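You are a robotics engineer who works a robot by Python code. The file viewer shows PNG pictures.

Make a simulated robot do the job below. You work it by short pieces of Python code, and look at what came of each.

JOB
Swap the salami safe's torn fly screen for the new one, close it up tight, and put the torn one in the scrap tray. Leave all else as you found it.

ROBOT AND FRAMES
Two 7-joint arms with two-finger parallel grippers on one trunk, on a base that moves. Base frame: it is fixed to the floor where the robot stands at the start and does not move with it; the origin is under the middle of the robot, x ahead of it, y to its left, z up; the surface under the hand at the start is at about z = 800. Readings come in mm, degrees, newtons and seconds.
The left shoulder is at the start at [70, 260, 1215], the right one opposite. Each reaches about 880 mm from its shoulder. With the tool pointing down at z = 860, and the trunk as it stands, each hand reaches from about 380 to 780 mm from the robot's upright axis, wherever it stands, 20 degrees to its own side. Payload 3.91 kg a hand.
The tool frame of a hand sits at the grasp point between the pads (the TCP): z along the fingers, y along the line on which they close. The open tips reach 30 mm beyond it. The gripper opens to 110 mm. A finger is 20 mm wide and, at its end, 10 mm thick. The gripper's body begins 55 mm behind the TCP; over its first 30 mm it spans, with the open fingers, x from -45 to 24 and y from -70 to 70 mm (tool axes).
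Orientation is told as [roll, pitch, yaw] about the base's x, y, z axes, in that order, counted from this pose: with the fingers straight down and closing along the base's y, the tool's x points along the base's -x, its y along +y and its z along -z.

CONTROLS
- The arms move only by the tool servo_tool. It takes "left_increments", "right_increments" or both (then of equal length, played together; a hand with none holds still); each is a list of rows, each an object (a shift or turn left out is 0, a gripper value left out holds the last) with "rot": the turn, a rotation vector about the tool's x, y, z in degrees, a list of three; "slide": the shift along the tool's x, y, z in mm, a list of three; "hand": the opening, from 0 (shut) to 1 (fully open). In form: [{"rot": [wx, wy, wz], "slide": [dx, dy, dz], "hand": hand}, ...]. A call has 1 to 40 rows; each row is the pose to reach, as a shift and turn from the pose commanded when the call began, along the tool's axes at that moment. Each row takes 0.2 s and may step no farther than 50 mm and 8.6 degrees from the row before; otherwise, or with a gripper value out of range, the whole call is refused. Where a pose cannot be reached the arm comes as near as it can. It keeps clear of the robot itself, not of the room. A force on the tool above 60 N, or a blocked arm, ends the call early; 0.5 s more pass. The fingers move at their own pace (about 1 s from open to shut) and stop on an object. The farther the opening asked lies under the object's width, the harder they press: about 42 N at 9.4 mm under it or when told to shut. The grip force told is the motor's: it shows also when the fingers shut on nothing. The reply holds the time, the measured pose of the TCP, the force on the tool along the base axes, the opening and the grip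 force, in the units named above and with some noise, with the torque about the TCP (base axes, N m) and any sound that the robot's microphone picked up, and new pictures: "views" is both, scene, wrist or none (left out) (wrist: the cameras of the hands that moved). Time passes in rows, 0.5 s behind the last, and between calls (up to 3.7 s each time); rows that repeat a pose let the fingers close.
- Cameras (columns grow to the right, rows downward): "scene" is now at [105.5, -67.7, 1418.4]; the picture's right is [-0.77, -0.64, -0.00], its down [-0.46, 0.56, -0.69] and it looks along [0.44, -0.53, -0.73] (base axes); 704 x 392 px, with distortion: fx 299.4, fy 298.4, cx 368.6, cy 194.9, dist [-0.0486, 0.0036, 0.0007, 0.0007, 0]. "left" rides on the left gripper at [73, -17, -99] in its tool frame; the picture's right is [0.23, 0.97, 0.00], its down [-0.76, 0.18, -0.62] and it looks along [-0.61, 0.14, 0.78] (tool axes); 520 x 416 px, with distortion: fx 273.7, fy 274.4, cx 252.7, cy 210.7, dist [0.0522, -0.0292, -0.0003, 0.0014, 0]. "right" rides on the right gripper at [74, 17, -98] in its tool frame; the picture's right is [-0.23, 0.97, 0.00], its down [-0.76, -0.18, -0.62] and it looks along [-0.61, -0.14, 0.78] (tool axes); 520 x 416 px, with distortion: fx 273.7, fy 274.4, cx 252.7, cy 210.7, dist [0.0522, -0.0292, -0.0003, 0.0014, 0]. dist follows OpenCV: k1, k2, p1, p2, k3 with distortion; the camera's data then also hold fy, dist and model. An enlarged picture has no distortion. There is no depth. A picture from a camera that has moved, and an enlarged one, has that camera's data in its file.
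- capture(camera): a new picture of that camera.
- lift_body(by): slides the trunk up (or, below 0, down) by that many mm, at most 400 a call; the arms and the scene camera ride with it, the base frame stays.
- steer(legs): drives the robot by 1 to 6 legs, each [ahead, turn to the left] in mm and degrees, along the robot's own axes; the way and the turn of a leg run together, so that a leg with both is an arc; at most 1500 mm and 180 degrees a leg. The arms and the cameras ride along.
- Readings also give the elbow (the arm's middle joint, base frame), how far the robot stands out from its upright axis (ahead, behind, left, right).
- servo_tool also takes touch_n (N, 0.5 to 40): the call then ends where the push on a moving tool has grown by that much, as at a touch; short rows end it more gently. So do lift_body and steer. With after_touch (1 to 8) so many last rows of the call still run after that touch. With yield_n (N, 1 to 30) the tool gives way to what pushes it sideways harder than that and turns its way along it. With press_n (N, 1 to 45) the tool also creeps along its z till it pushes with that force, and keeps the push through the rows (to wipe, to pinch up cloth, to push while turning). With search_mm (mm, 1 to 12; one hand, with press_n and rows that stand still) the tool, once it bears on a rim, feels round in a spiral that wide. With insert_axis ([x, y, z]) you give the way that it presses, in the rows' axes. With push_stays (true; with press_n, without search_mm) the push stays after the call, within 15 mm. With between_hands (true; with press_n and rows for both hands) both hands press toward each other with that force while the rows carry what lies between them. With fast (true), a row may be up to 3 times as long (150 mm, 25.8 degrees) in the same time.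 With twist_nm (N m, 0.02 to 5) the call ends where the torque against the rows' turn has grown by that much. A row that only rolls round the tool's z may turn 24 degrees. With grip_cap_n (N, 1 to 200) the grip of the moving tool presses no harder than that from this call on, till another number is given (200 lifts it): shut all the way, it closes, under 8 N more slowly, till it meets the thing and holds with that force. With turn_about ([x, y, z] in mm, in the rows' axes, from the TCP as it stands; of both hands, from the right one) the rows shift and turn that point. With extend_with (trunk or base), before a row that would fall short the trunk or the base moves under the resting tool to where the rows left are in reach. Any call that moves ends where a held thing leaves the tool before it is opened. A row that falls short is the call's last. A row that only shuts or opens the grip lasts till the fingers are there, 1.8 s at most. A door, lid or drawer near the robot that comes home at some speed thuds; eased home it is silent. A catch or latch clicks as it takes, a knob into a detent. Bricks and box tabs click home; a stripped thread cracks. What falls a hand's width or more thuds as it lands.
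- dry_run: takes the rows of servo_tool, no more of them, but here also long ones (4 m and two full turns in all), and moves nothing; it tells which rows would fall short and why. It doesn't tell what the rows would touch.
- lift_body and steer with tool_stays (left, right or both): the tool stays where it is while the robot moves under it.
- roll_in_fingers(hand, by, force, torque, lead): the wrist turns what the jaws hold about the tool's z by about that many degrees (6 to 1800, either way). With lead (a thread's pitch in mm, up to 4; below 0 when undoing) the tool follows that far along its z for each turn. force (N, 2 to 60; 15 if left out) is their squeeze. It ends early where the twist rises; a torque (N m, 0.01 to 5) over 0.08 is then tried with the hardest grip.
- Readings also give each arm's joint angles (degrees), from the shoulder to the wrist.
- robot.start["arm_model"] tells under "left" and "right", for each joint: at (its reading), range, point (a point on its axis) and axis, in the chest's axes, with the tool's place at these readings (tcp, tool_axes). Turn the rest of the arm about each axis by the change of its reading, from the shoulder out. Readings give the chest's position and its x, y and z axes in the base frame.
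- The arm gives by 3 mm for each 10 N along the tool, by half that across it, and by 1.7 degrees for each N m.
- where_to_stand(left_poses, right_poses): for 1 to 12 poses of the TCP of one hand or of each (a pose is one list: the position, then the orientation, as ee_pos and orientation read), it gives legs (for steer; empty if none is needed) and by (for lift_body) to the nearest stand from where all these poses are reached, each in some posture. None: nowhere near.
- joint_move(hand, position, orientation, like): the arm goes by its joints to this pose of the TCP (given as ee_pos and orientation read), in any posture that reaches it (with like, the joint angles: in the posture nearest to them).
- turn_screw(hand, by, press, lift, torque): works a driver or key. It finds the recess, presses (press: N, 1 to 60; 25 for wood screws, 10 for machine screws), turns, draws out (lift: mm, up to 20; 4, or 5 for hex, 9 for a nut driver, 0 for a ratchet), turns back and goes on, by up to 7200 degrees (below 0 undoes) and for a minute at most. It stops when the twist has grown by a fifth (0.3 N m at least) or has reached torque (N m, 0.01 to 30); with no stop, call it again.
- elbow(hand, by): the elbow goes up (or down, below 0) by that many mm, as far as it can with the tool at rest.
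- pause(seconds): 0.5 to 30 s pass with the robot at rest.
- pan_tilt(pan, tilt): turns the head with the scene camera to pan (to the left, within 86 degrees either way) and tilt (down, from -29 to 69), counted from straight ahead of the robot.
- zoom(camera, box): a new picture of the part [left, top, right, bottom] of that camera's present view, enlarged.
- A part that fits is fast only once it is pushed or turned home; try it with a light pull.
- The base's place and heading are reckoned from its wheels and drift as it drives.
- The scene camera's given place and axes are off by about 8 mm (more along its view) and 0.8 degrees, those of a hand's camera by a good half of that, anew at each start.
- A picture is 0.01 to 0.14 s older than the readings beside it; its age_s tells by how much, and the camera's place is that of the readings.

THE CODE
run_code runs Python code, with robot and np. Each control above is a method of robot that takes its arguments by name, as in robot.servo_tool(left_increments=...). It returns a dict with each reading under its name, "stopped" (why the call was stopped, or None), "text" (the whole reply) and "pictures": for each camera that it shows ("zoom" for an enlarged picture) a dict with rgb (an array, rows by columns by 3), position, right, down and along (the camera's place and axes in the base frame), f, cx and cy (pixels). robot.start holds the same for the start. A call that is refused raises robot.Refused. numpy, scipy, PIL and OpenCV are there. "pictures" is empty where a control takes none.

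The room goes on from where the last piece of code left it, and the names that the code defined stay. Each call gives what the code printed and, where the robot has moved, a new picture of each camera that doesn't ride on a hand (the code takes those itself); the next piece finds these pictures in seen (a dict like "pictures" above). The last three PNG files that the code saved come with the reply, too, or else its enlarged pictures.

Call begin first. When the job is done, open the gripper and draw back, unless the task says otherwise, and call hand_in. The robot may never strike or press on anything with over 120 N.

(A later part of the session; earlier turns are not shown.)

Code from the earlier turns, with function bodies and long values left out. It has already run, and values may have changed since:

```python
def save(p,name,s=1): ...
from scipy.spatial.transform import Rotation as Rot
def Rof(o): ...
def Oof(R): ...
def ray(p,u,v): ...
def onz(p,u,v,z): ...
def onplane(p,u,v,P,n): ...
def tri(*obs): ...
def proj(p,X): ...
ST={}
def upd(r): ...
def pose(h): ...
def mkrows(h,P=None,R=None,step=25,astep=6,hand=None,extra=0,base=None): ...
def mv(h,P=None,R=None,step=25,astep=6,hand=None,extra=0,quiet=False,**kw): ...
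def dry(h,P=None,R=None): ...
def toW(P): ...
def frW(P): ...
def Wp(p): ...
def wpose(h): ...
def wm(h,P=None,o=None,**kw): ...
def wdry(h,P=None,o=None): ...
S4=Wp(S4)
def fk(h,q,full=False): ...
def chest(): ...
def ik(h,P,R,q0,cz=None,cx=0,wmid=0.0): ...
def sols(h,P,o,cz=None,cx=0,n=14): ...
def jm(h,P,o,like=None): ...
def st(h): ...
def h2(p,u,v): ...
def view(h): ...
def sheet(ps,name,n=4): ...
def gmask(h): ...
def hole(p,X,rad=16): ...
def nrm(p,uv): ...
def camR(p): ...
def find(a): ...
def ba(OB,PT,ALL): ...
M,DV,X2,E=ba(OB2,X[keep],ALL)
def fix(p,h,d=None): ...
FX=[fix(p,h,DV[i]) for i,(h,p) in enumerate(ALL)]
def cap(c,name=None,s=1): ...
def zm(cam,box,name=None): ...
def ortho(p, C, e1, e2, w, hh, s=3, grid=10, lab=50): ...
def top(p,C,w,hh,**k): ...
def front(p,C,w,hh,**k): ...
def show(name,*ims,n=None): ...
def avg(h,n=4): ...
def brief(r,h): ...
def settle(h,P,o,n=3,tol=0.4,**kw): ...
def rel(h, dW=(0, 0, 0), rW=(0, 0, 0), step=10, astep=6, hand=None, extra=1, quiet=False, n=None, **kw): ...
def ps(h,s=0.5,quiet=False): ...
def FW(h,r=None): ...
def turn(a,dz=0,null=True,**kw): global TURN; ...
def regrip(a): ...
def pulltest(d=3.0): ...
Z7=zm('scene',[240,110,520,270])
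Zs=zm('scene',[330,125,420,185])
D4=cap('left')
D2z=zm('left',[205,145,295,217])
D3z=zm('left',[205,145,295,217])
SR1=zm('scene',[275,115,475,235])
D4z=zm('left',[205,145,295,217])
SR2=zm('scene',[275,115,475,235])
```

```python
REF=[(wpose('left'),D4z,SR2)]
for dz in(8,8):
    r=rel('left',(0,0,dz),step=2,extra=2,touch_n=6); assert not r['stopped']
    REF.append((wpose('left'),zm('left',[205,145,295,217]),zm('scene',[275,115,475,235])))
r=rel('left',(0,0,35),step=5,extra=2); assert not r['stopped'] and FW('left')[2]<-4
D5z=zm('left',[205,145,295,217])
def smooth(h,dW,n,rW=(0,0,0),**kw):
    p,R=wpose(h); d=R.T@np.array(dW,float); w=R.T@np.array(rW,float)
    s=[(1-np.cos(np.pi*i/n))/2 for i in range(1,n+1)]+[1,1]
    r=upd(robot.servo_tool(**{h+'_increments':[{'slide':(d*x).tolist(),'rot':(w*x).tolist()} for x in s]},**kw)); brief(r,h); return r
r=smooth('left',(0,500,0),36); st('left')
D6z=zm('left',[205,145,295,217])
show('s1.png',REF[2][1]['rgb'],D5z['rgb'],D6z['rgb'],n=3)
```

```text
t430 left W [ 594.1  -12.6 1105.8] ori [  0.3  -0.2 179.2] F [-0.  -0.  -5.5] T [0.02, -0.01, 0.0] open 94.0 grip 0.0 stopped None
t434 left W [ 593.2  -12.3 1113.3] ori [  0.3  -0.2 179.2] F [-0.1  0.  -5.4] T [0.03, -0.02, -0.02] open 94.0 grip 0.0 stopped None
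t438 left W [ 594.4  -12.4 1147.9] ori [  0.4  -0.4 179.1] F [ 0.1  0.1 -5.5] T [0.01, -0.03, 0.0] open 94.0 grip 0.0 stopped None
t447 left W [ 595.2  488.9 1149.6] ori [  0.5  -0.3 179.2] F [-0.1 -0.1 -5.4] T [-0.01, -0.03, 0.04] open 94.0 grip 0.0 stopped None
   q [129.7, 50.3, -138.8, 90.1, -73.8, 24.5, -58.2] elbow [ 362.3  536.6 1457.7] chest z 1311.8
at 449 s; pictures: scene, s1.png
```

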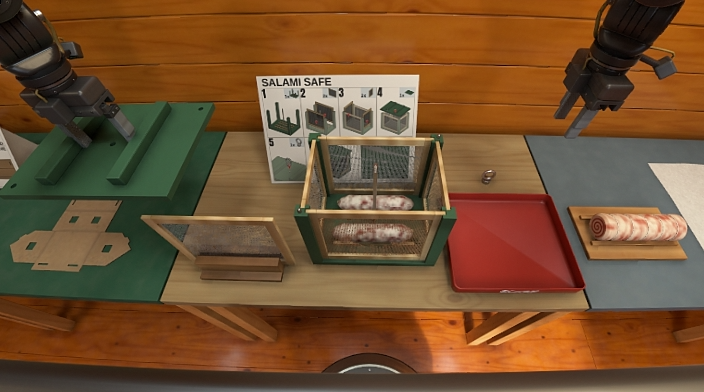

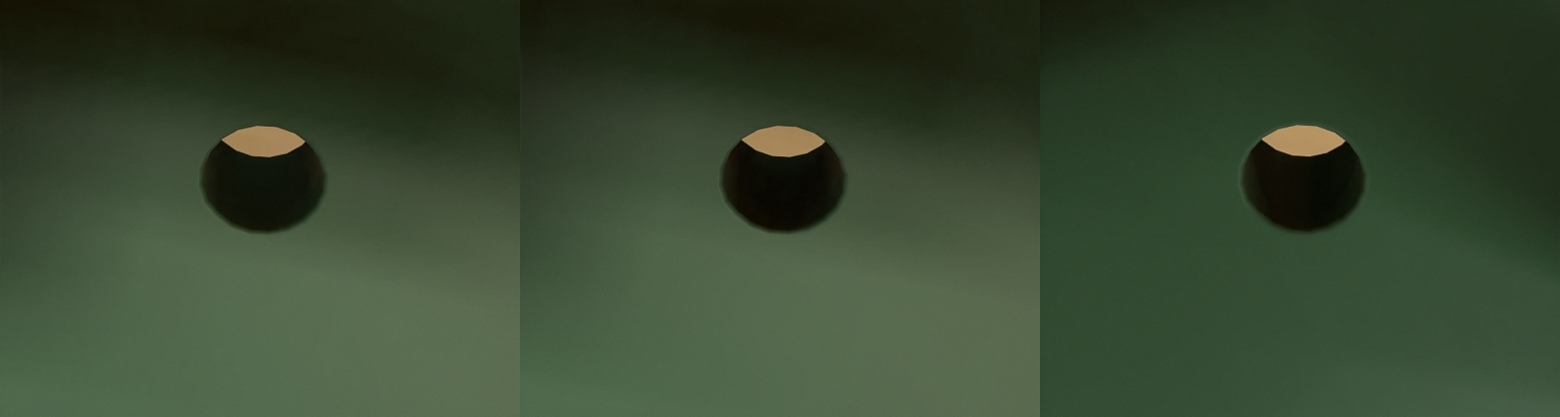

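```python
r=smooth('left',(97,0,-20),14)
r=upd(robot.lift_body(by=-110,touch_n=6)); brief(r,'left'); brief(r,'right')
r=smooth('left',(0,0,-130),20,touch_n=6); st('left')
S7=cap('scene'); p=wpose('left')[0]
show('s1.png',top(S7,[680,470,p[2]-30],500,440,s=1.5,grid=20,lab=100),top(S7,[680,470,800],500,440,s=1.5,grid=20,lab=100))
```

```text
t454 left W [ 690.   486.8 1128.7] ori [  0.3  -0.3 179.1] F [-0.2  0.3 -5.3] T [0.04, 0.02, 0.02] open 94.0 grip 0.1 stopped None
t462 left W [ 690.1  487.2 1018.6] ori [  0.4  -0.3 179.1] F [-0.7 -0.7 -5.5] T [-0.01, -0.01, -0.04] open 94.0 grip 0.1 stopped None
t462 right W [ 640.4 -379.2 1040. ] ori [-0.   0.1 90.1] F [ 0.8  0.1 -0.3] T [0.0, 0.0, -0.01] open 43.5 grip 0.0 stopped None
t469 left W [690.1 487.1 889.6] ori [  0.4  -0.3 179.1] F [ 0.5  0.4 -5. ] T [-0.01, -0.01, -0.05] open 94.0 grip 0.1 stopped None
   q [97.4, 38.6, -125.5, 55.8, -67.1, 22.1, -71.2] elbow [ 459.8  475.9 1223.7] chest z 1203.0
at 471 s; pictures: scene, s1.png
```

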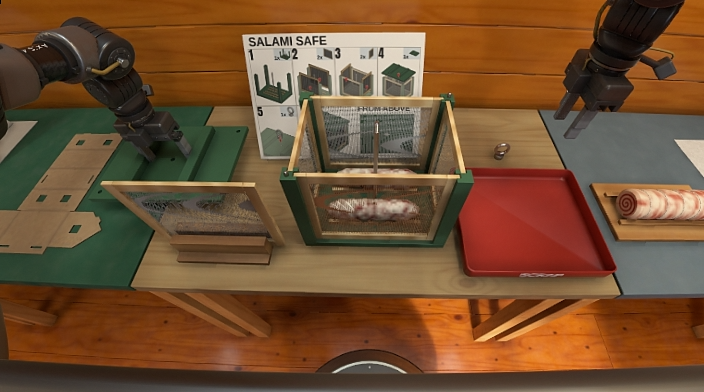

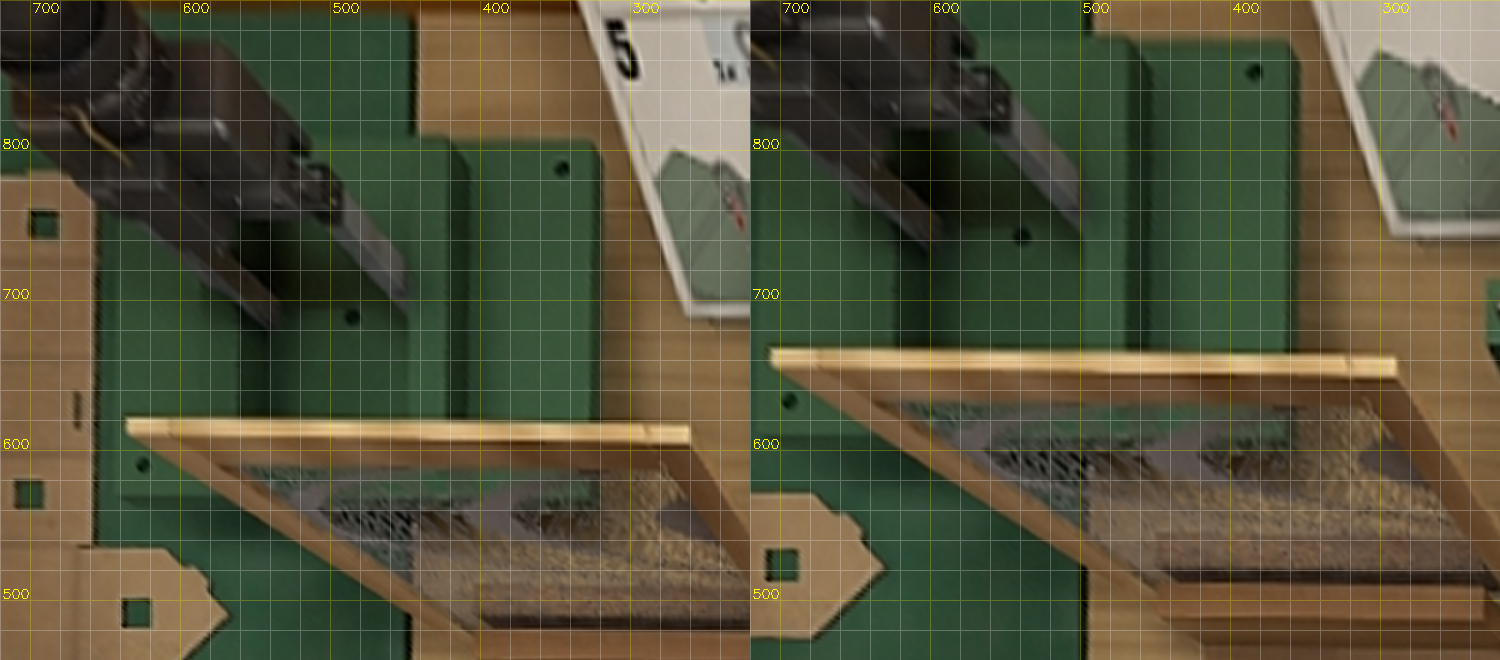

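```python
r=rel('left',(0,0,-30),step=4,extra=2,touch_n=4)
r=rel('left',(0,0,-25),step=1,extra=1,touch_n=3.5); ps('left',1.0)
for i in range(5):
    if FW('left')[2]>-0.8: break
    rel('left',(0,0,-0.7),extra=3)
```

```text
t475 left W [690.1 487.  858.8] ori [  0.4  -0.3 179.1] F [-0.2 -0.  -5. ] T [0.0, 0.0, -0.01] open 94.0 grip 0.1 stopped None
t480 left W [690.  488.4 844.3] ori [  0.   -0.2 179.2] F [-1.5  0.7 -0.6] T [-0.05, -0.07, 0.04] open 94.0 grip 0.0 stopped stopped in row 20 (left hand): the force on the tool changed by as much as was asked; the commanded pose now lies on the row's line, as far along as the tool got
t481 left W [690.  488.4 844.3] ori [  0.   -0.2 179.2] F [1.6 0.1 0.7] T [-0.02, 0.01, 0.01] open 94.0 grip 0.1 stopped None
at 482 s; pictures: scene
```

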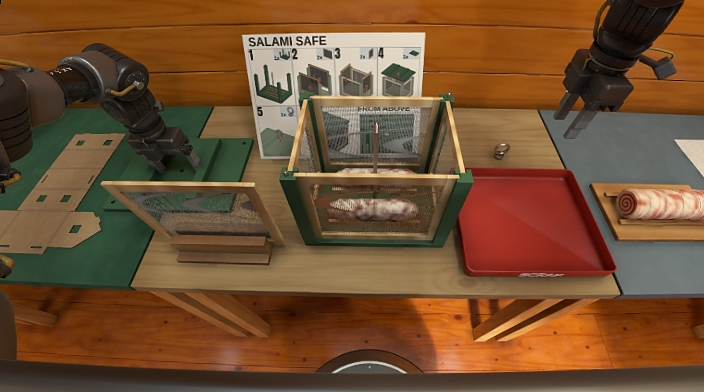

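```python
ROOFP=wpose('left'); D7z=zm('left',[205,145,295,217])
rel('left',hand=0.68,extra=3)
D8z=zm('left',[205,145,295,217])
r=rel('left',(0,0,50),step=6,extra=1,touch_n=5)
r=rel('left',(-30,0,120),step=20,extra=1)
r=upd(robot.lift_body(by=180)); brief(r,'left'); brief(r,'right')
Zo=zm('scene',[270,140,480,290],'s1.png')
show('s2.png',D7z['rgb'],D8z['rgb'])
```

```text
t486 left W [691.1 487.5 844. ] ori [  0.3  -0.2 179.1] F [ 0.4 -0.2  0.3] T [0.04, 0.01, 0.0] open 74.8 grip 0.1 stopped None
t488 left W [690.8 486.5 894.9] ori [  0.3  -0.2 179.1] F [ 0.5  0.5 -0.1] T [0.02, -0.02, -0.01] open 74.8 grip 0.1 stopped None
t491 left W [ 659.6  486.4 1016.7] ori [  0.3  -0.2 179.1] F [-0.5 -0.9 -0.2] T [0.01, 0.0, 0.0] open 74.8 grip 0.2 stopped None
t493 left W [ 659.7  486.  1194. ] ori [  0.3  -0.2 179.1] F [0.2 0.5 0.2] T [0.02, 0.0, 0.05] open 74.8 grip 0.1 stopped None
t493 right W [ 639.9 -377.5 1220. ] ori [ 0.   0.  90.1] F [-0.7  0.3  0.2] T [-0.01, -0.0, 0.04] open 43.5 grip 0.1 stopped None
at 493 s; pictures: scene, s1.png, s2.png
```

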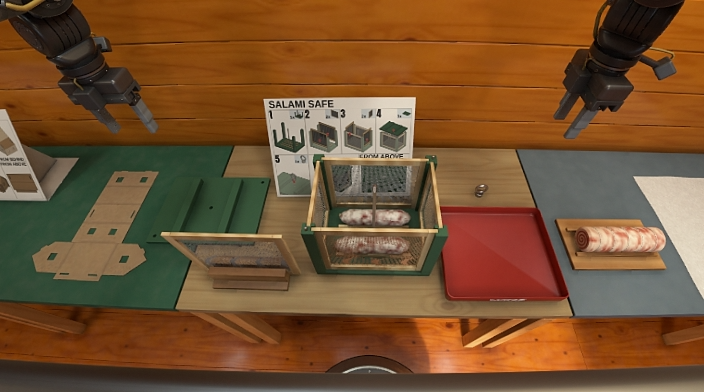

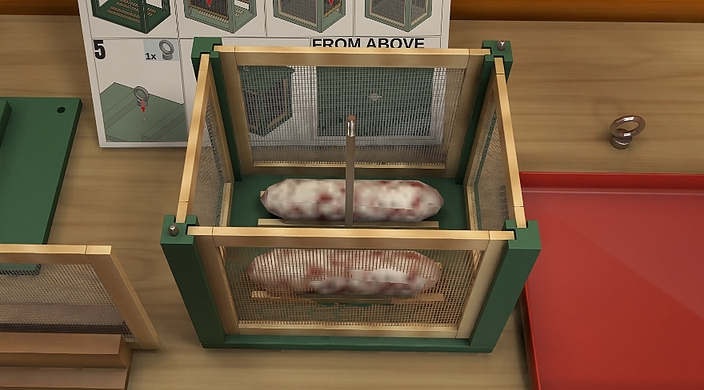

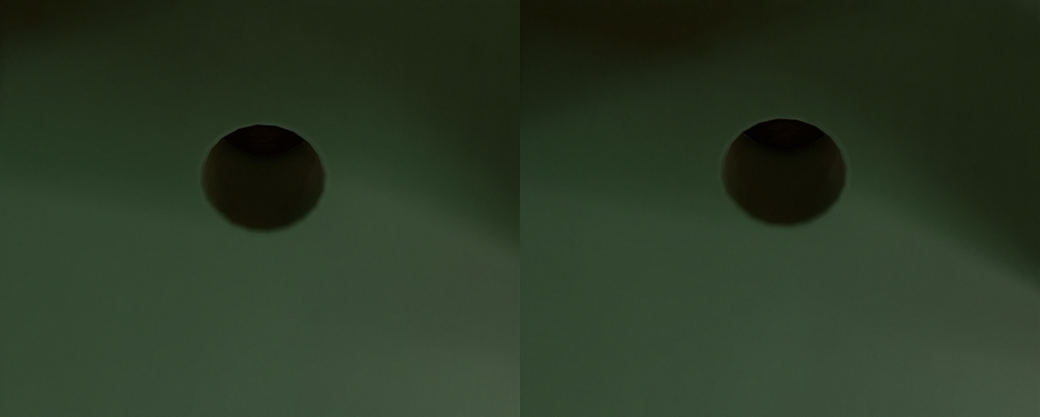

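```python
r=wm('right',[503,-150,1170],[0,0,90],step=25,extra=2); ps('right'); E1=cap('right'); 
def zat(cam,p,X,half=40):
    u,v=proj(p,X)[0]; H,Wd=p['rgb'].shape[:2]; hh=half*H/Wd
    u=np.clip(u,half,Wd-half); v=np.clip(v,hh,H-hh)
    return zm(cam,[u-half,v-hh,u+half,v+hh])
E1z=zat('right',E1,[503,-140,1040],55)
r=wm('right',[503,-12,1170],[0,0,90],step=25,extra=2); ps('right'); E2=cap('right')
r=wm('right',[503,100,1170],[0,0,90],step=25,extra=2); ps('right'); E3=cap('right'); E3z=zat('right',E3,[503,120,1040],55); st('right')
show('s1.png',E1['rgb'],E2['rgb'],E3['rgb'],E1z['rgb'],E3z['rgb'],n=3)
show('s2.png',top(E3z,[505,118,1040],70,70,s=9,grid=5,lab=10),top(E1z,[505,-143,1040],70,70,s=9,grid=5,lab=10))
```

```text
t496 right W [ 502.3 -152.  1171.2] ori [-0.1  0.  90.1] F [-0.1 -0.1  0.2] T [0.0, 0.05, -0.01] open 43.5 grip 0.0 stopped None
t497 right W [ 502.3 -152.3 1171.2] ori [-0.1  0.  90.1] F [-0.1  0.   0.2] T [0.01, -0.01, 0.0] open 43.5 grip 0.0 stopped None
t499 right W [ 501.6  -11.  1169.1] ori [-0.1  0.  90.1] F [0.1 0.3 0.3] T [0.01, 0.02, -0.01] open 43.5 grip 0.1 stopped None
t500 right W [ 501.5  -10.6 1169. ] ori [-0.1  0.1 90.1] F [ 0.1  0.  -0.1] T [-0.04, 0.01, 0.05] open 43.5 grip 0.0 stopped None
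t501 right W [ 505.   100.6 1169.6] ori [ 0.  -0.2 89.7] F [-0.2  0.3  0. ] T [0.06, -0.04, 0.04] open 43.5 grip 0.0 stopped None
t502 right W [ 505.1  100.1 1169.6] ori [ 0.  -0.3 89.7] F [-0.1 -0.1  0.1] T [-0.01, -0.03, 0.03] open 43.5 grip 0.0 stopped None
   q [113.2, -15.9, -108.9, 90.8, -63.8, 21.9, 108.5] elbow [ 478.4 -128.5 1514.8] chest z 1382.4
at 502 s; pictures: scene, s1.png, s2.png
```

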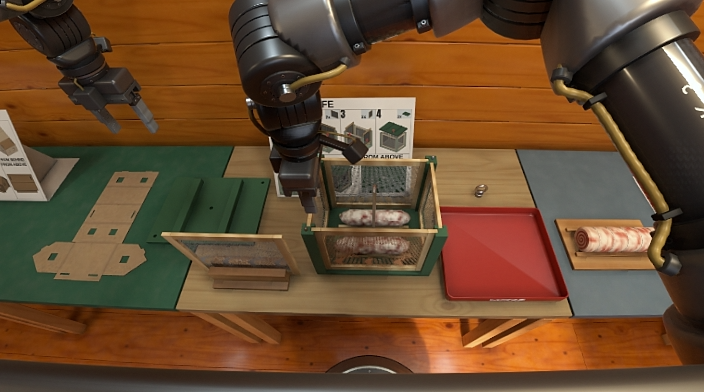

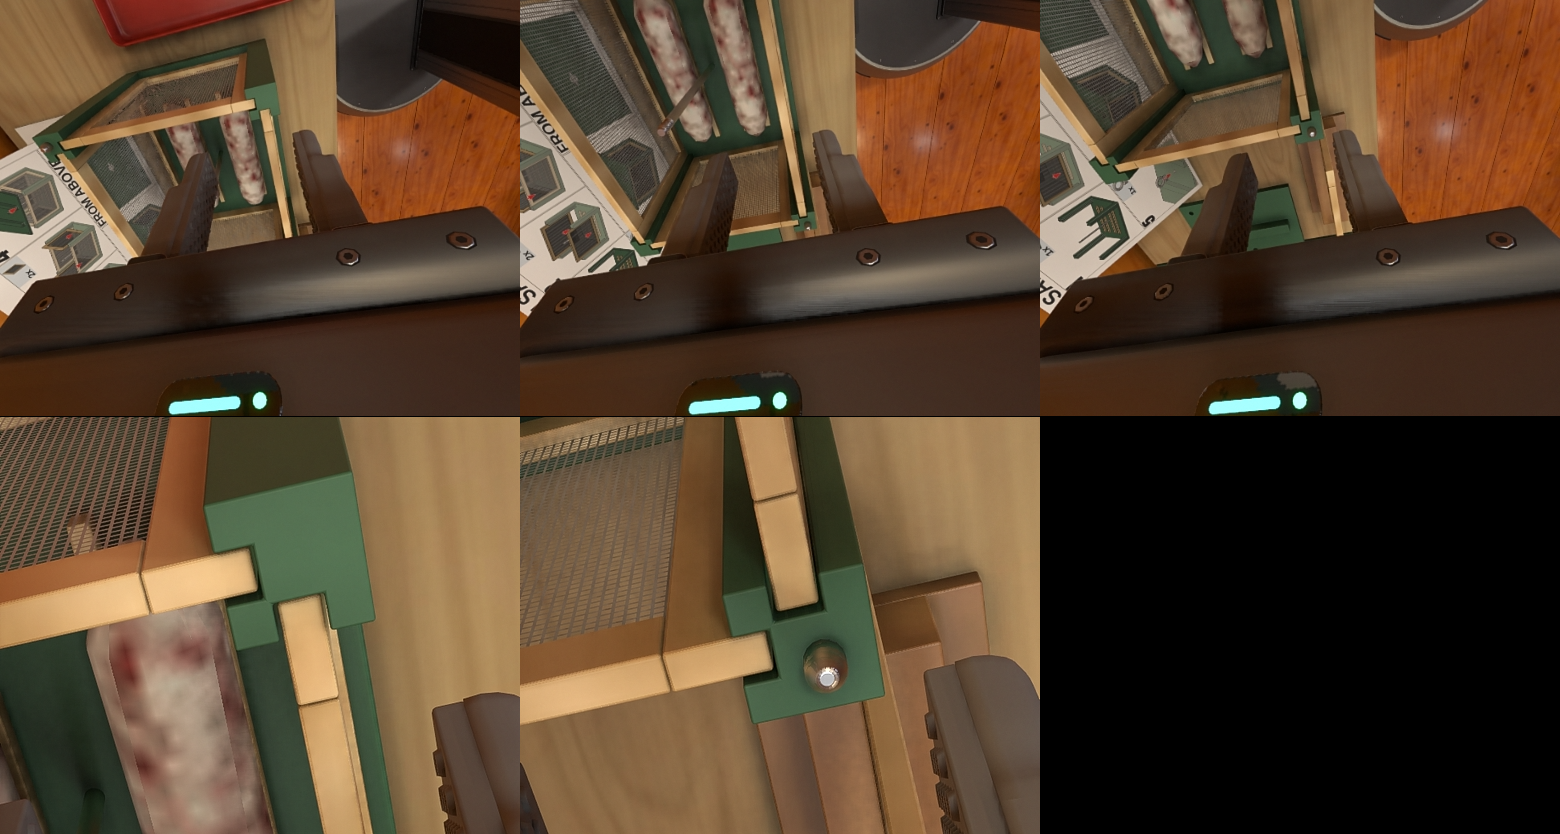

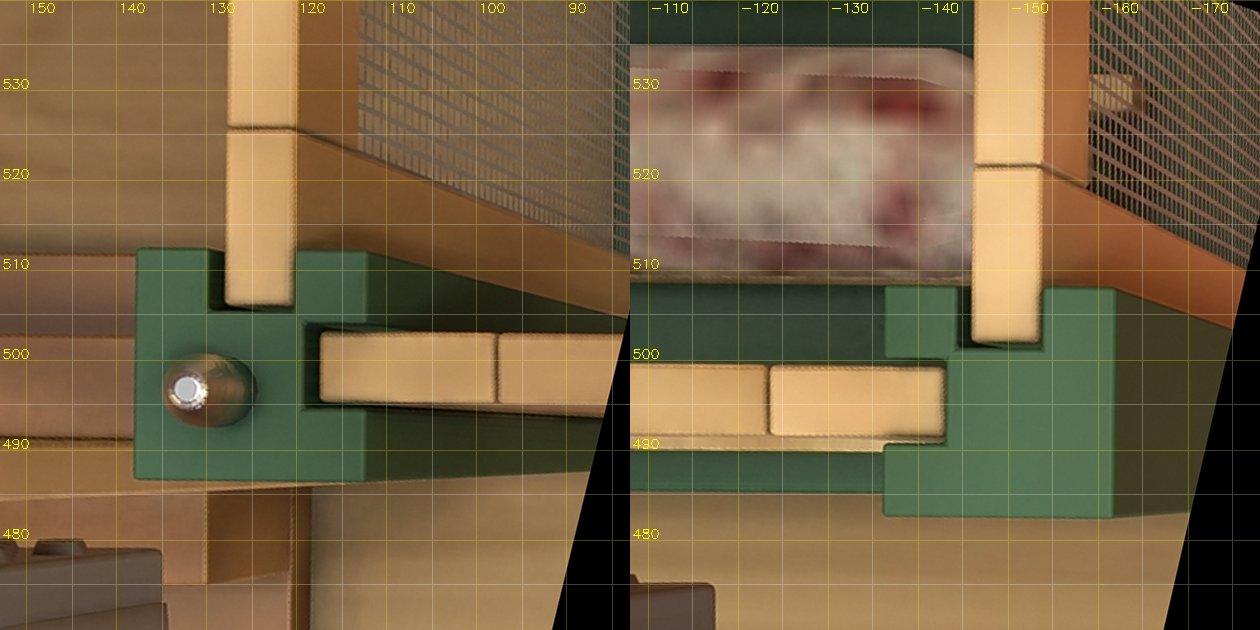

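```python
r=wm('right',[497.4,-12,1100],[0,0,89.15],step=20,extra=2,hand=0.3); ps('right')
r=wm('right',[497.4,-12,1040],[0,0,89.15],step=4,extra=2,touch_n=4); ps('right',1.0)
r=rel('right',hand=0.11,extra=2); r=rel('right',hand=0.0,extra=3); ps('right',1.0)
G1=cap('right','s1.png',2); Zs=zm('scene',[290,190,460,290],'s2.png')
```

```text
t504 right W [ 497.6  -13.9 1100.8] ori [ 0.2  0.2 89.3] F [-0.2 -0.1  0.2] T [-0.03, -0.01, 0.01] open 32.5 grip 0.0 stopped None
t505 right W [ 497.6  -13.7 1100.9] ori [ 0.2  0.2 89.3] F [ 0.3 -0.2 -0.3] T [0.01, 0.0, 0.0] open 32.5 grip 0.0 stopped None
t509 right W [ 495.9  -11.5 1039.3] ori [ 0.2  0.2 89.3] F [0.1 0.4 0.1] T [0.0, 0.0, 0.0] open 32.5 grip 0.1 stopped None
t510 right W [ 496.   -11.4 1039.4] ori [ 0.2  0.2 89.3] F [ 0.2 -0.1 -0.1] T [0.01, 0.03, 0.0] open 32.5 grip 0.1 stopped None
t511 right W [ 496.   -10.7 1039.6] ori [ 0.2  0.2 89.3] F [-0.4  0.2  0.2] T [-0.0, 0.02, -0.01] open 12.3 grip 0.0 stopped None
t512 right W [ 496.1  -10.6 1039.5] ori [ 0.2  0.2 89.3] F [ 0.1 -0.2  0.1] T [0.04, 0.03, -0.03] open 7.4 grip 42.2 stopped None
t513 right W [ 496.1  -10.6 1039.5] ori [ 0.2  0.2 89.3] F [-0.1  0.   0.2] T [-0.01, 0.01, 0.04] open 7.4 grip 41.8 stopped None
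at 513 s; pictures: scene, s1.png, s2.png
```

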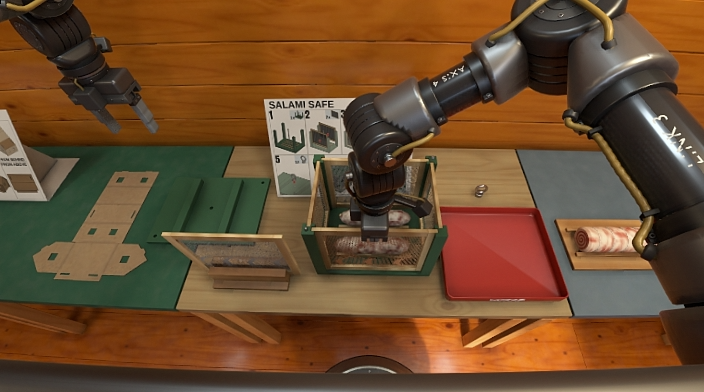

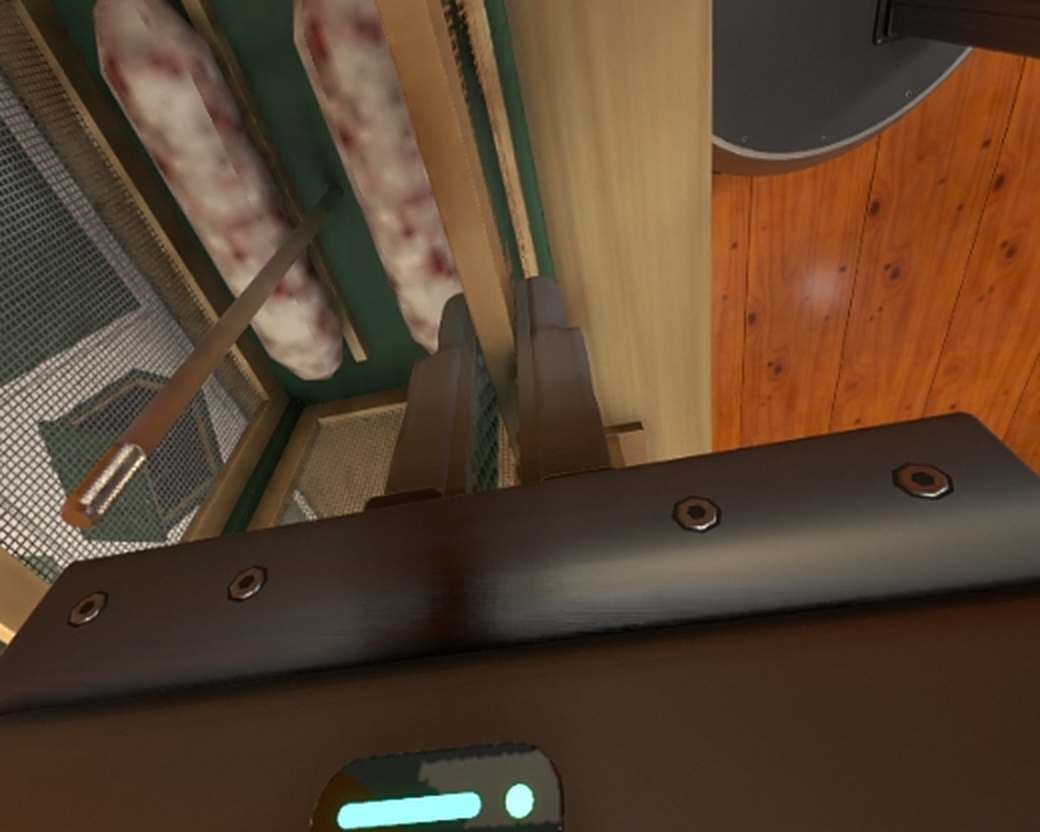

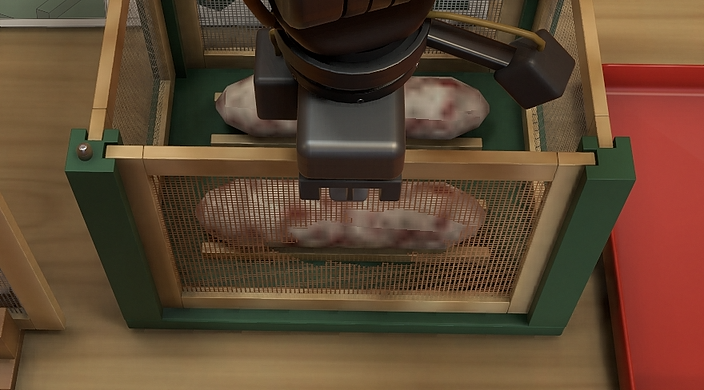

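```python
LOG=[]
for dz in(10,30,40,40,40,30,20):
    F=FW('right'); d=np.clip(F*[.15,.15,0],-1,1)*(np.abs(F)>0.8); d[2]=dz
    r=rel('right',d,step=4,extra=2,touch_n=7); LOG.append((wpose('right'),FW('right')))
    if r['stopped']: break
st('right')
Zs=zm('scene',[270,170,480,290],'s2.png')
```

```text
t515 right W [ 496.6  -10.8 1050.3] ori [ 0.2  0.2 89.3] F [ 0.1 -0.2 -0.8] T [0.0, 0.0, -0.01] open 7.4 grip 41.7 stopped None
t517 right W [ 495.9  -11.4 1080.8] ori [ 0.1  0.2 89.3] F [-0.1 -0.2 -0.2] T [-0.02, 0.02, 0.02] open 7.4 grip 42.3 stopped None
t519 right W [ 497.1  -10.8 1120.8] ori [ 0.2  0.3 89.3] F [-0.4  0.1 -0.8] T [-0.01, -0.04, 0.0] open 7.4 grip 42.2 stopped None
t522 right W [ 496.9  -11.9 1161.5] ori [ 0.2  0.2 89.3] F [-0.  -0.1 -1. ] T [0.04, -0.05, 0.0] open 7.4 grip 42.0 stopped None
t525 right W [ 496.   -12.2 1200. ] ori [ 0.2  0.1 89.3] F [-0.3  0.9 -0.3] T [0.06, -0.02, -0.02] open 7.4 grip 42.4 stopped None
t527 right W [ 495.4  -11.6 1229.6] ori [ 0.2  0.1 89.3] F [-0.3  0.  -0.8] T [0.03, 0.01, -0.02] open 7.4 grip 42.1 stopped None
t528 right W [ 495.9  -11.8 1251.1] ori [ 0.2  0.2 89.3] F [ 0.2 -0.1 -0.6] T [0.0, 0.0, -0.01] open 7.4 grip 41.8 stopped None
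   q [123.2, 2.0, -104.8, 110.8, -65.3, 26.4, 111.0] elbow [ 468.9 -246.3 1584.5] chest z 1384.2
at 528 s; pictures: scene, s2.png
```

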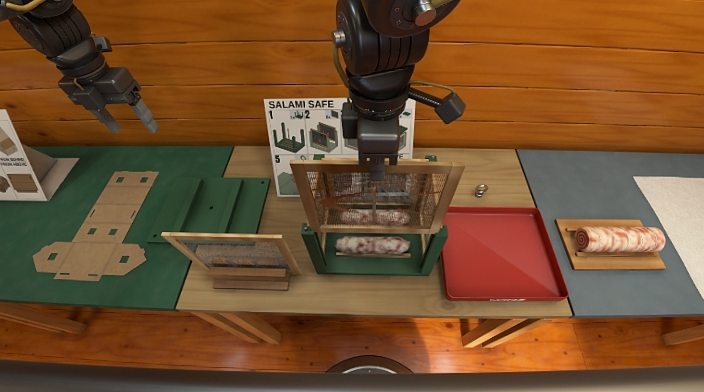

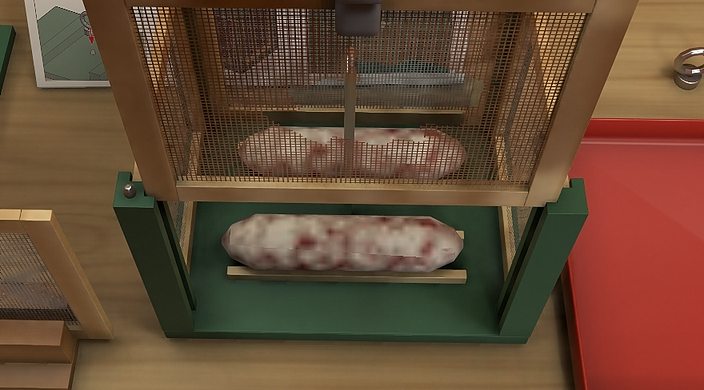

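```python
def corners():
    s=cap('scene'); return zat('scene',s,[499,115,1042],30),zat('scene',s,[495,-140,1042],30)
CR=[(wpose('right'),*corners())]
for dz in(12,10):
    r=rel('right',(0,0,dz),step=3,extra=2,touch_n=5); CR.append((wpose('right'),*corners()))
r=rel('right',(0,0,25),step=5,extra=2,touch_n=5)
show('s1.png',*[c[i]['rgb'] for c in CR for i in(1,2)],n=2)
Zs=zm('scene',[270,110,480,260]); p=wpose('right')[0]
show('s2.png',front(Zs,[p[0]-4,-12,p[2]-110],320,300,s=2.5))
```

```text
t530 right W [ 496.2  -11.7 1262.5] ori [ 0.2  0.2 89.3] F [ 0.2 -0.3 -0.4] T [-0.02, -0.02, 0.02] open 7.4 grip 42.3 stopped None
t531 right W [ 495.9  -10.8 1272.6] ori [ 0.2  0.2 89.3] F [ 0.2  0.1 -1.1] T [-0.02, -0.0, -0.01] open 7.4 grip 42.1 stopped None
t533 right W [ 496.7  -13.  1296.8] ori [ 0.2  0.2 89.3] F [-0.2 -0.1 -1. ] T [0.04, 0.05, 0.01] open 7.4 grip 42.1 stopped None
at 533 s; pictures: scene, s1.png, s2.png
```

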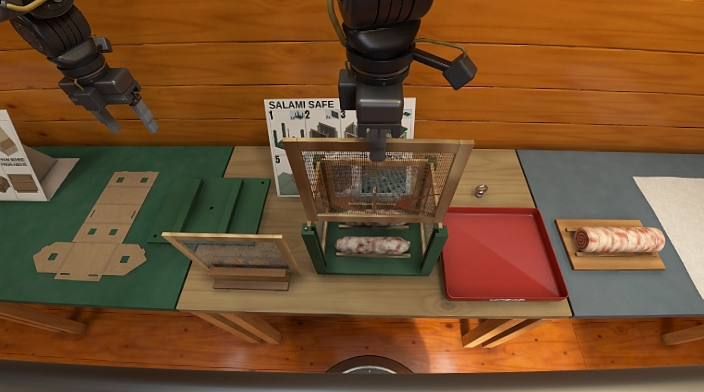

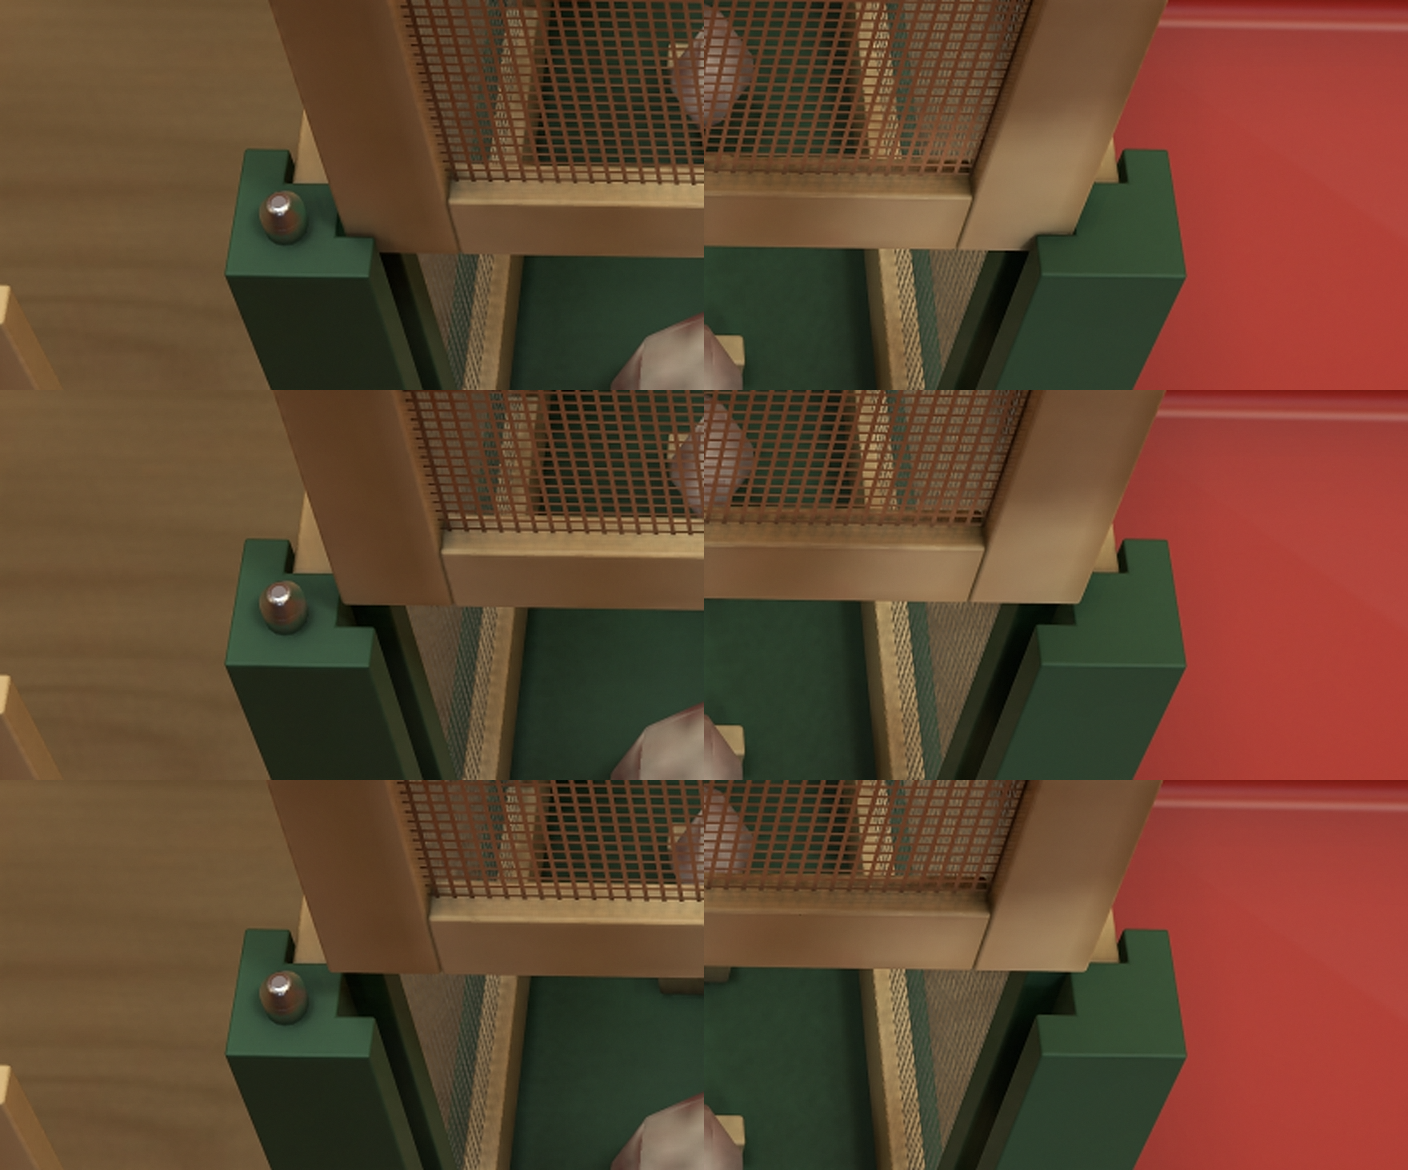

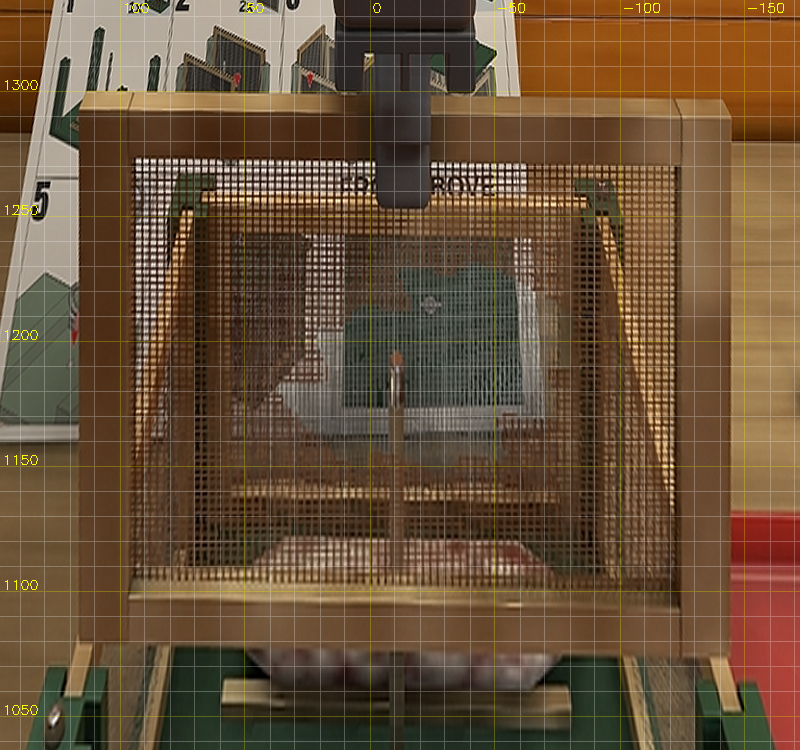

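```python
r=smooth('right',(0,-340,0),22); st('right')
s=cap('scene'); Zt=zm('scene',[425,190,585,310])
show('s1.png',top(Z7,[555,-350,825],380,340,s=2),top(fix(S4,'scene',DV[-1]),[555,-350,825],380,340,s=2),top(FX[13],[555,-350,825],380,340,s=2),top(S7,[555,-350,825],380,340,s=2),n=2)
def RT(al,yaw=89.2): return Rot.from_euler('z',yaw-90,degrees=True).as_matrix()@Rot.from_euler('y',-(90-al),degrees=True).as_matrix()@Rof([0,0,90])
for cz in(1380,1250):
  for al,P in[(60,[520,-350,1080]),(35,[500,-350,935]),(35,[490,-350,870])]:
    q,e,m=ik('right',np.array(P,float),RT(al),np.array(ST['right_joint angles']),cz,90,1.0); print(cz,al,P,q.round(0),e,m)
```

```text
t538 right W [ 495.5 -352.8 1295.8] ori [ 0.2  0.2 89.3] F [ 0.1 -0.1 -0.9] T [0.01, 0.0, -0.01] open 7.4 grip 42.1 stopped None
   q [143.6, 47.7, -128.5, 124.7, -74.9, 30.0, 69.8] elbow [ 327.6 -526.2 1590.8] chest z 1383.0
1380 60 [520, -350, 1080] [  96.   61. -116.  139.  -65.  -42.   72.] 0.01112886611487941 5.000801629195337
1380 35 [500, -350, 935] [  70.   30. -147.  120.  -84. -105.  133.] 8.62074516923504 1.4210854715202004e-14
1380 35 [490, -350, 870] [  61.   25. -147.  108.  -84. -106.  138.] 21.1189486982815 1.4210854715202004e-14
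1250 60 [520, -350, 1080] [ 143.   51. -147.  144.  -54.  -20.   80.] 5.2820524171723395 2.842170943040401e-14
1250 35 [500, -350, 935] [-19.  47.  -4. 142. -15. -62. -29.] 0.00782927841946807 1.979880341181314
1250 35 [490, -350, 870] [  80.   37. -147.  134.  -78. -103.  122.] 0.02463472588325656 2.842170943040401e-14
at 538 s; pictures: scene, s1.png
```

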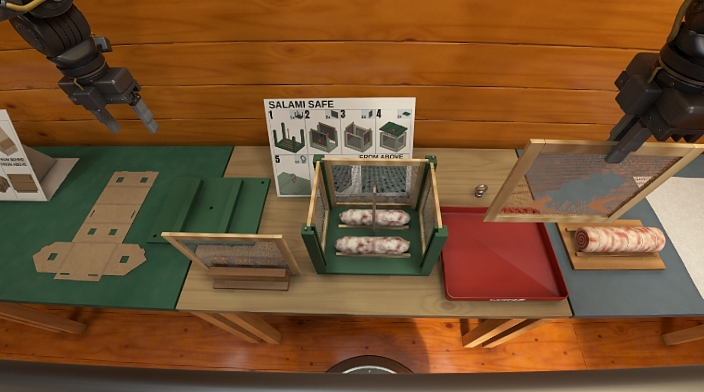

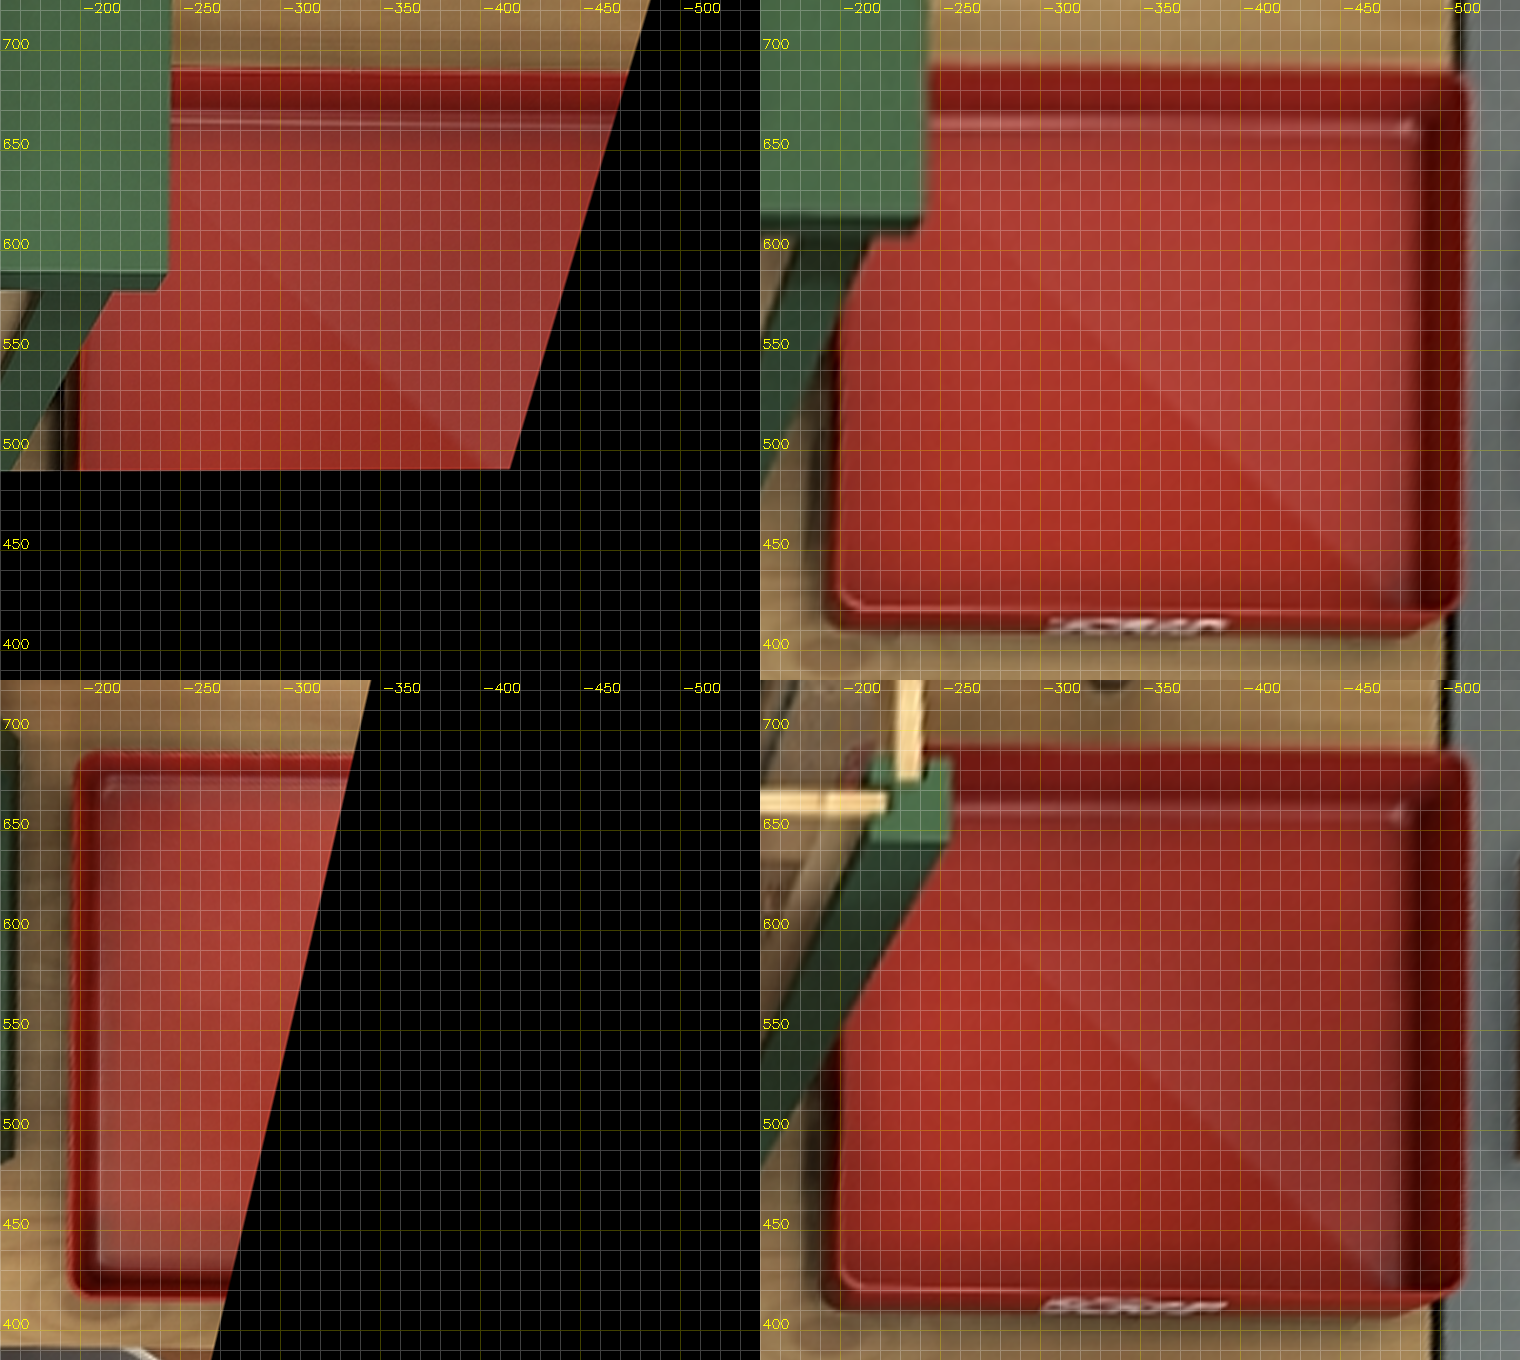

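```python
qn=np.array(ST['right_joint angles'])
def track(h,path,q,cz,cx):
    out=[]
    for P,R in path:
        q,e,m=ik(h,np.array(P,float),R,q,cz,cx,1.0); out.append((q,e,m))
    return out
for cx in(90,0):
 for cz in(1430,1330,1230):
  for al in(55,45,35):
    a=np.radians(al); P1=np.array([675-217*np.cos(a),-353,808+217*np.sin(a)])
    P2=np.array([481,-353,815])-30*np.array([np.cos(a),0,-np.sin(a)])+55*np.array([np.sin(a),0,np.cos(a)])
    p0=np.array([540,-353,1150]); path=[(p0+(P1-p0)*s,RT(90+(al-90)*s)) for s in np.linspace(0,1,5)]+[(P1+(P2-P1)*s,RT(al)) for s in(.5,1)]
    o=track('right',path,qn,cz,cx); print(cx,cz,al,'maxerr %.1f'%max(x[1] for x in o),'min margin %.0f'%min(x[2] for x in o),o[4][0].round(0),o[-1][0].round(0))
```

```text
90 1430 55 maxerr 0.0 min margin 16 [ 29.  61. -63. 117. -31. -54.  13.] [  7.  52. -56. 103.   0. -47. -20.]
90 1430 45 maxerr 0.0 min margin 16 [  8.  59. -61. 117.  17. -51. -28.] [  1.  51. -59. 103.  24. -40. -35.]
90 1430 35 maxerr 0.0 min margin 16 [ -5.  52. -56. 111.  39. -36. -48.] [ -7.  46. -55. 100.  37. -28. -47.]
90 1330 55 maxerr 0.0 min margin 12 [ 70.  64. -93. 130. -56. -51.  51.] [ 16.  62. -56. 121. -19. -57.   1.]
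90 1330 45 maxerr 0.0 min margin 7 [ 26.  70. -67. 133.  -5. -62.  -3.] [  4.  61. -59. 122.  22. -53. -32.]
90 1330 35 maxerr 0.0 min margin 5 [ -5.  59. -52. 130.  41. -49. -53.] [ -8.  55. -53. 121.  40. -41. -52.]
90 1230 55 maxerr 0.0 min margin 5 [ 107.   61. -117.  139.  -66.  -38.   73.] [ 61.  68. -90. 135. -52. -56.  48.]
90 1230 45 maxerr 2.1 min margin 0 [ 114.   62. -147.  144.  -30.  -61.   51.] [ 18.  72. -60. 137.  -3. -64.  -6.]
90 1230 35 maxerr 21.2 min margin 0 [-16.  59. -16. 144.   0. -64. -29.] [-18.  55. -30. 138.  29. -55. -54.]
0 1430 55 maxerr 0.0 min margin 17 [ 43.  54. -68. 102. -37. -46.  15.] [ 18.  45. -52.  91. -14. -43. -16.]
0 1430 45 maxerr 0.0 min margin 17 [ 21.  54. -58. 105.  -4. -49. -15.] [ 10.  45. -51.  93.   7. -39. -31.]
0 1430 35 maxerr 0.0 min margin 17 [ 12.  50. -62. 102.  26. -39. -35.] [  5.  43. -53.  91.  25. -30. -40.]
0 1330 55 maxerr 0.0 min margin 15 [ 71.  58. -89. 113. -54. -42.  41.] [ 32.  55. -61. 107. -33. -50.  10.]
0 1330 45 maxerr 0.0 min margin 15 [ 40.  62. -65. 119. -30. -55.  14.] [ 14.  55. -51. 111.  -4. -51. -18.]
0 1330 35 maxerr 0.0 min margin 15 [ 21.  61. -67. 119.  22. -52. -28.] [  7.  53. -54. 111.  23. -44. -38.]
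0 1230 55 maxerr 0.0 min margin 12 [  99.   57. -106.  120.  -62.  -31.   58.] [ 65.  61. -86. 120. -53. -47.  42.]
0 1230 45 maxerr 0.0 min margin 12 [ 81.  64. -94. 129. -56. -50.  51.] [ 37.  64. -61. 124. -34. -57.  17.]
0 1230 35 maxerr 0.0 min margin 12 [ 39.  70. -68. 132.  -9. -62.   1.] [ 13.  62. -51. 127.  11. -57. -26.]
at 538 s; pictures: none, as the robot has not moved
```

```python
r=upd(robot.lift_body(by=40)); 
r=wm('right',[540,-353,1150],RT(90),step=15,extra=2); st('right')
def path_rows(h,path):
    p0,Rc=wpose(h)
    return [{'slide':(Rc.T@(np.array(P)-p0)).tolist(),'rot':Rot.from_matrix(Rc.T@R).as_rotvec(degrees=True).tolist()} for P,R in path]
def tp(E,al): 
    R=RT(al); return (np.array(E,float)-217*R[:,2],R)
path=[tp(np.array([540,-353,933])+(np.array([668,-354.5,850])-[540,-353,933])*s,90-50*s) for s in np.linspace(0,1,26)[1:]]
rows=path_rows('right',path); print(robot.dry_run(right_increments=rows)['text'])
```

```text
t542 right W [ 540.2 -353.1 1149.6] ori [-0.4 -0.4 89.2] F [ 0.1 -0.4 -1.6] T [-0.03, -0.0, 0.03] open 7.4 grip 42.4 stopped None
   q [112.6, 48.0, -127.0, 116.4, -65.5, 4.6, 65.4] elbow [ 409.8 -526.5 1513.1] chest z 1422.9
every row is in reach
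at 542 s; pictures: scene
```

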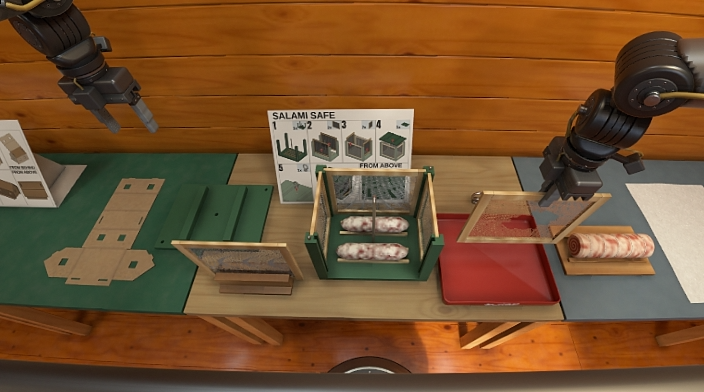

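```python
r=upd(robot.servo_tool(right_increments=rows+[rows[-1]]*2,touch_n=6)); brief(r,'right'); st('right')
p,R=wpose('right'); print('far edge',p+217*R[:,2],R[:,0],R[:,2])
Zt=zm('scene',[425,180,605,320],'s1.png'); cap('right','s2.png',1.5)
```

```text
t549 right W [ 500.7 -352.1  991.4] ori [-50.    0.1  89. ] F [ 0.4 -0.1 -0.6] T [-0.01, 0.06, 0.01] open 7.4 grip 42.4 stopped None
   q [43.2, 61.7, -114.6, 123.3, 52.9, -54.1, -33.0] elbow [ 278.4 -580.6 1267.1] chest z 1422.1
far edge [ 666.9 -355.2  851.9] [-0. -1.  0.] [ 0.8 -0.  -0.6]
at 549 s; pictures: scene, s1.png, s2.png
```

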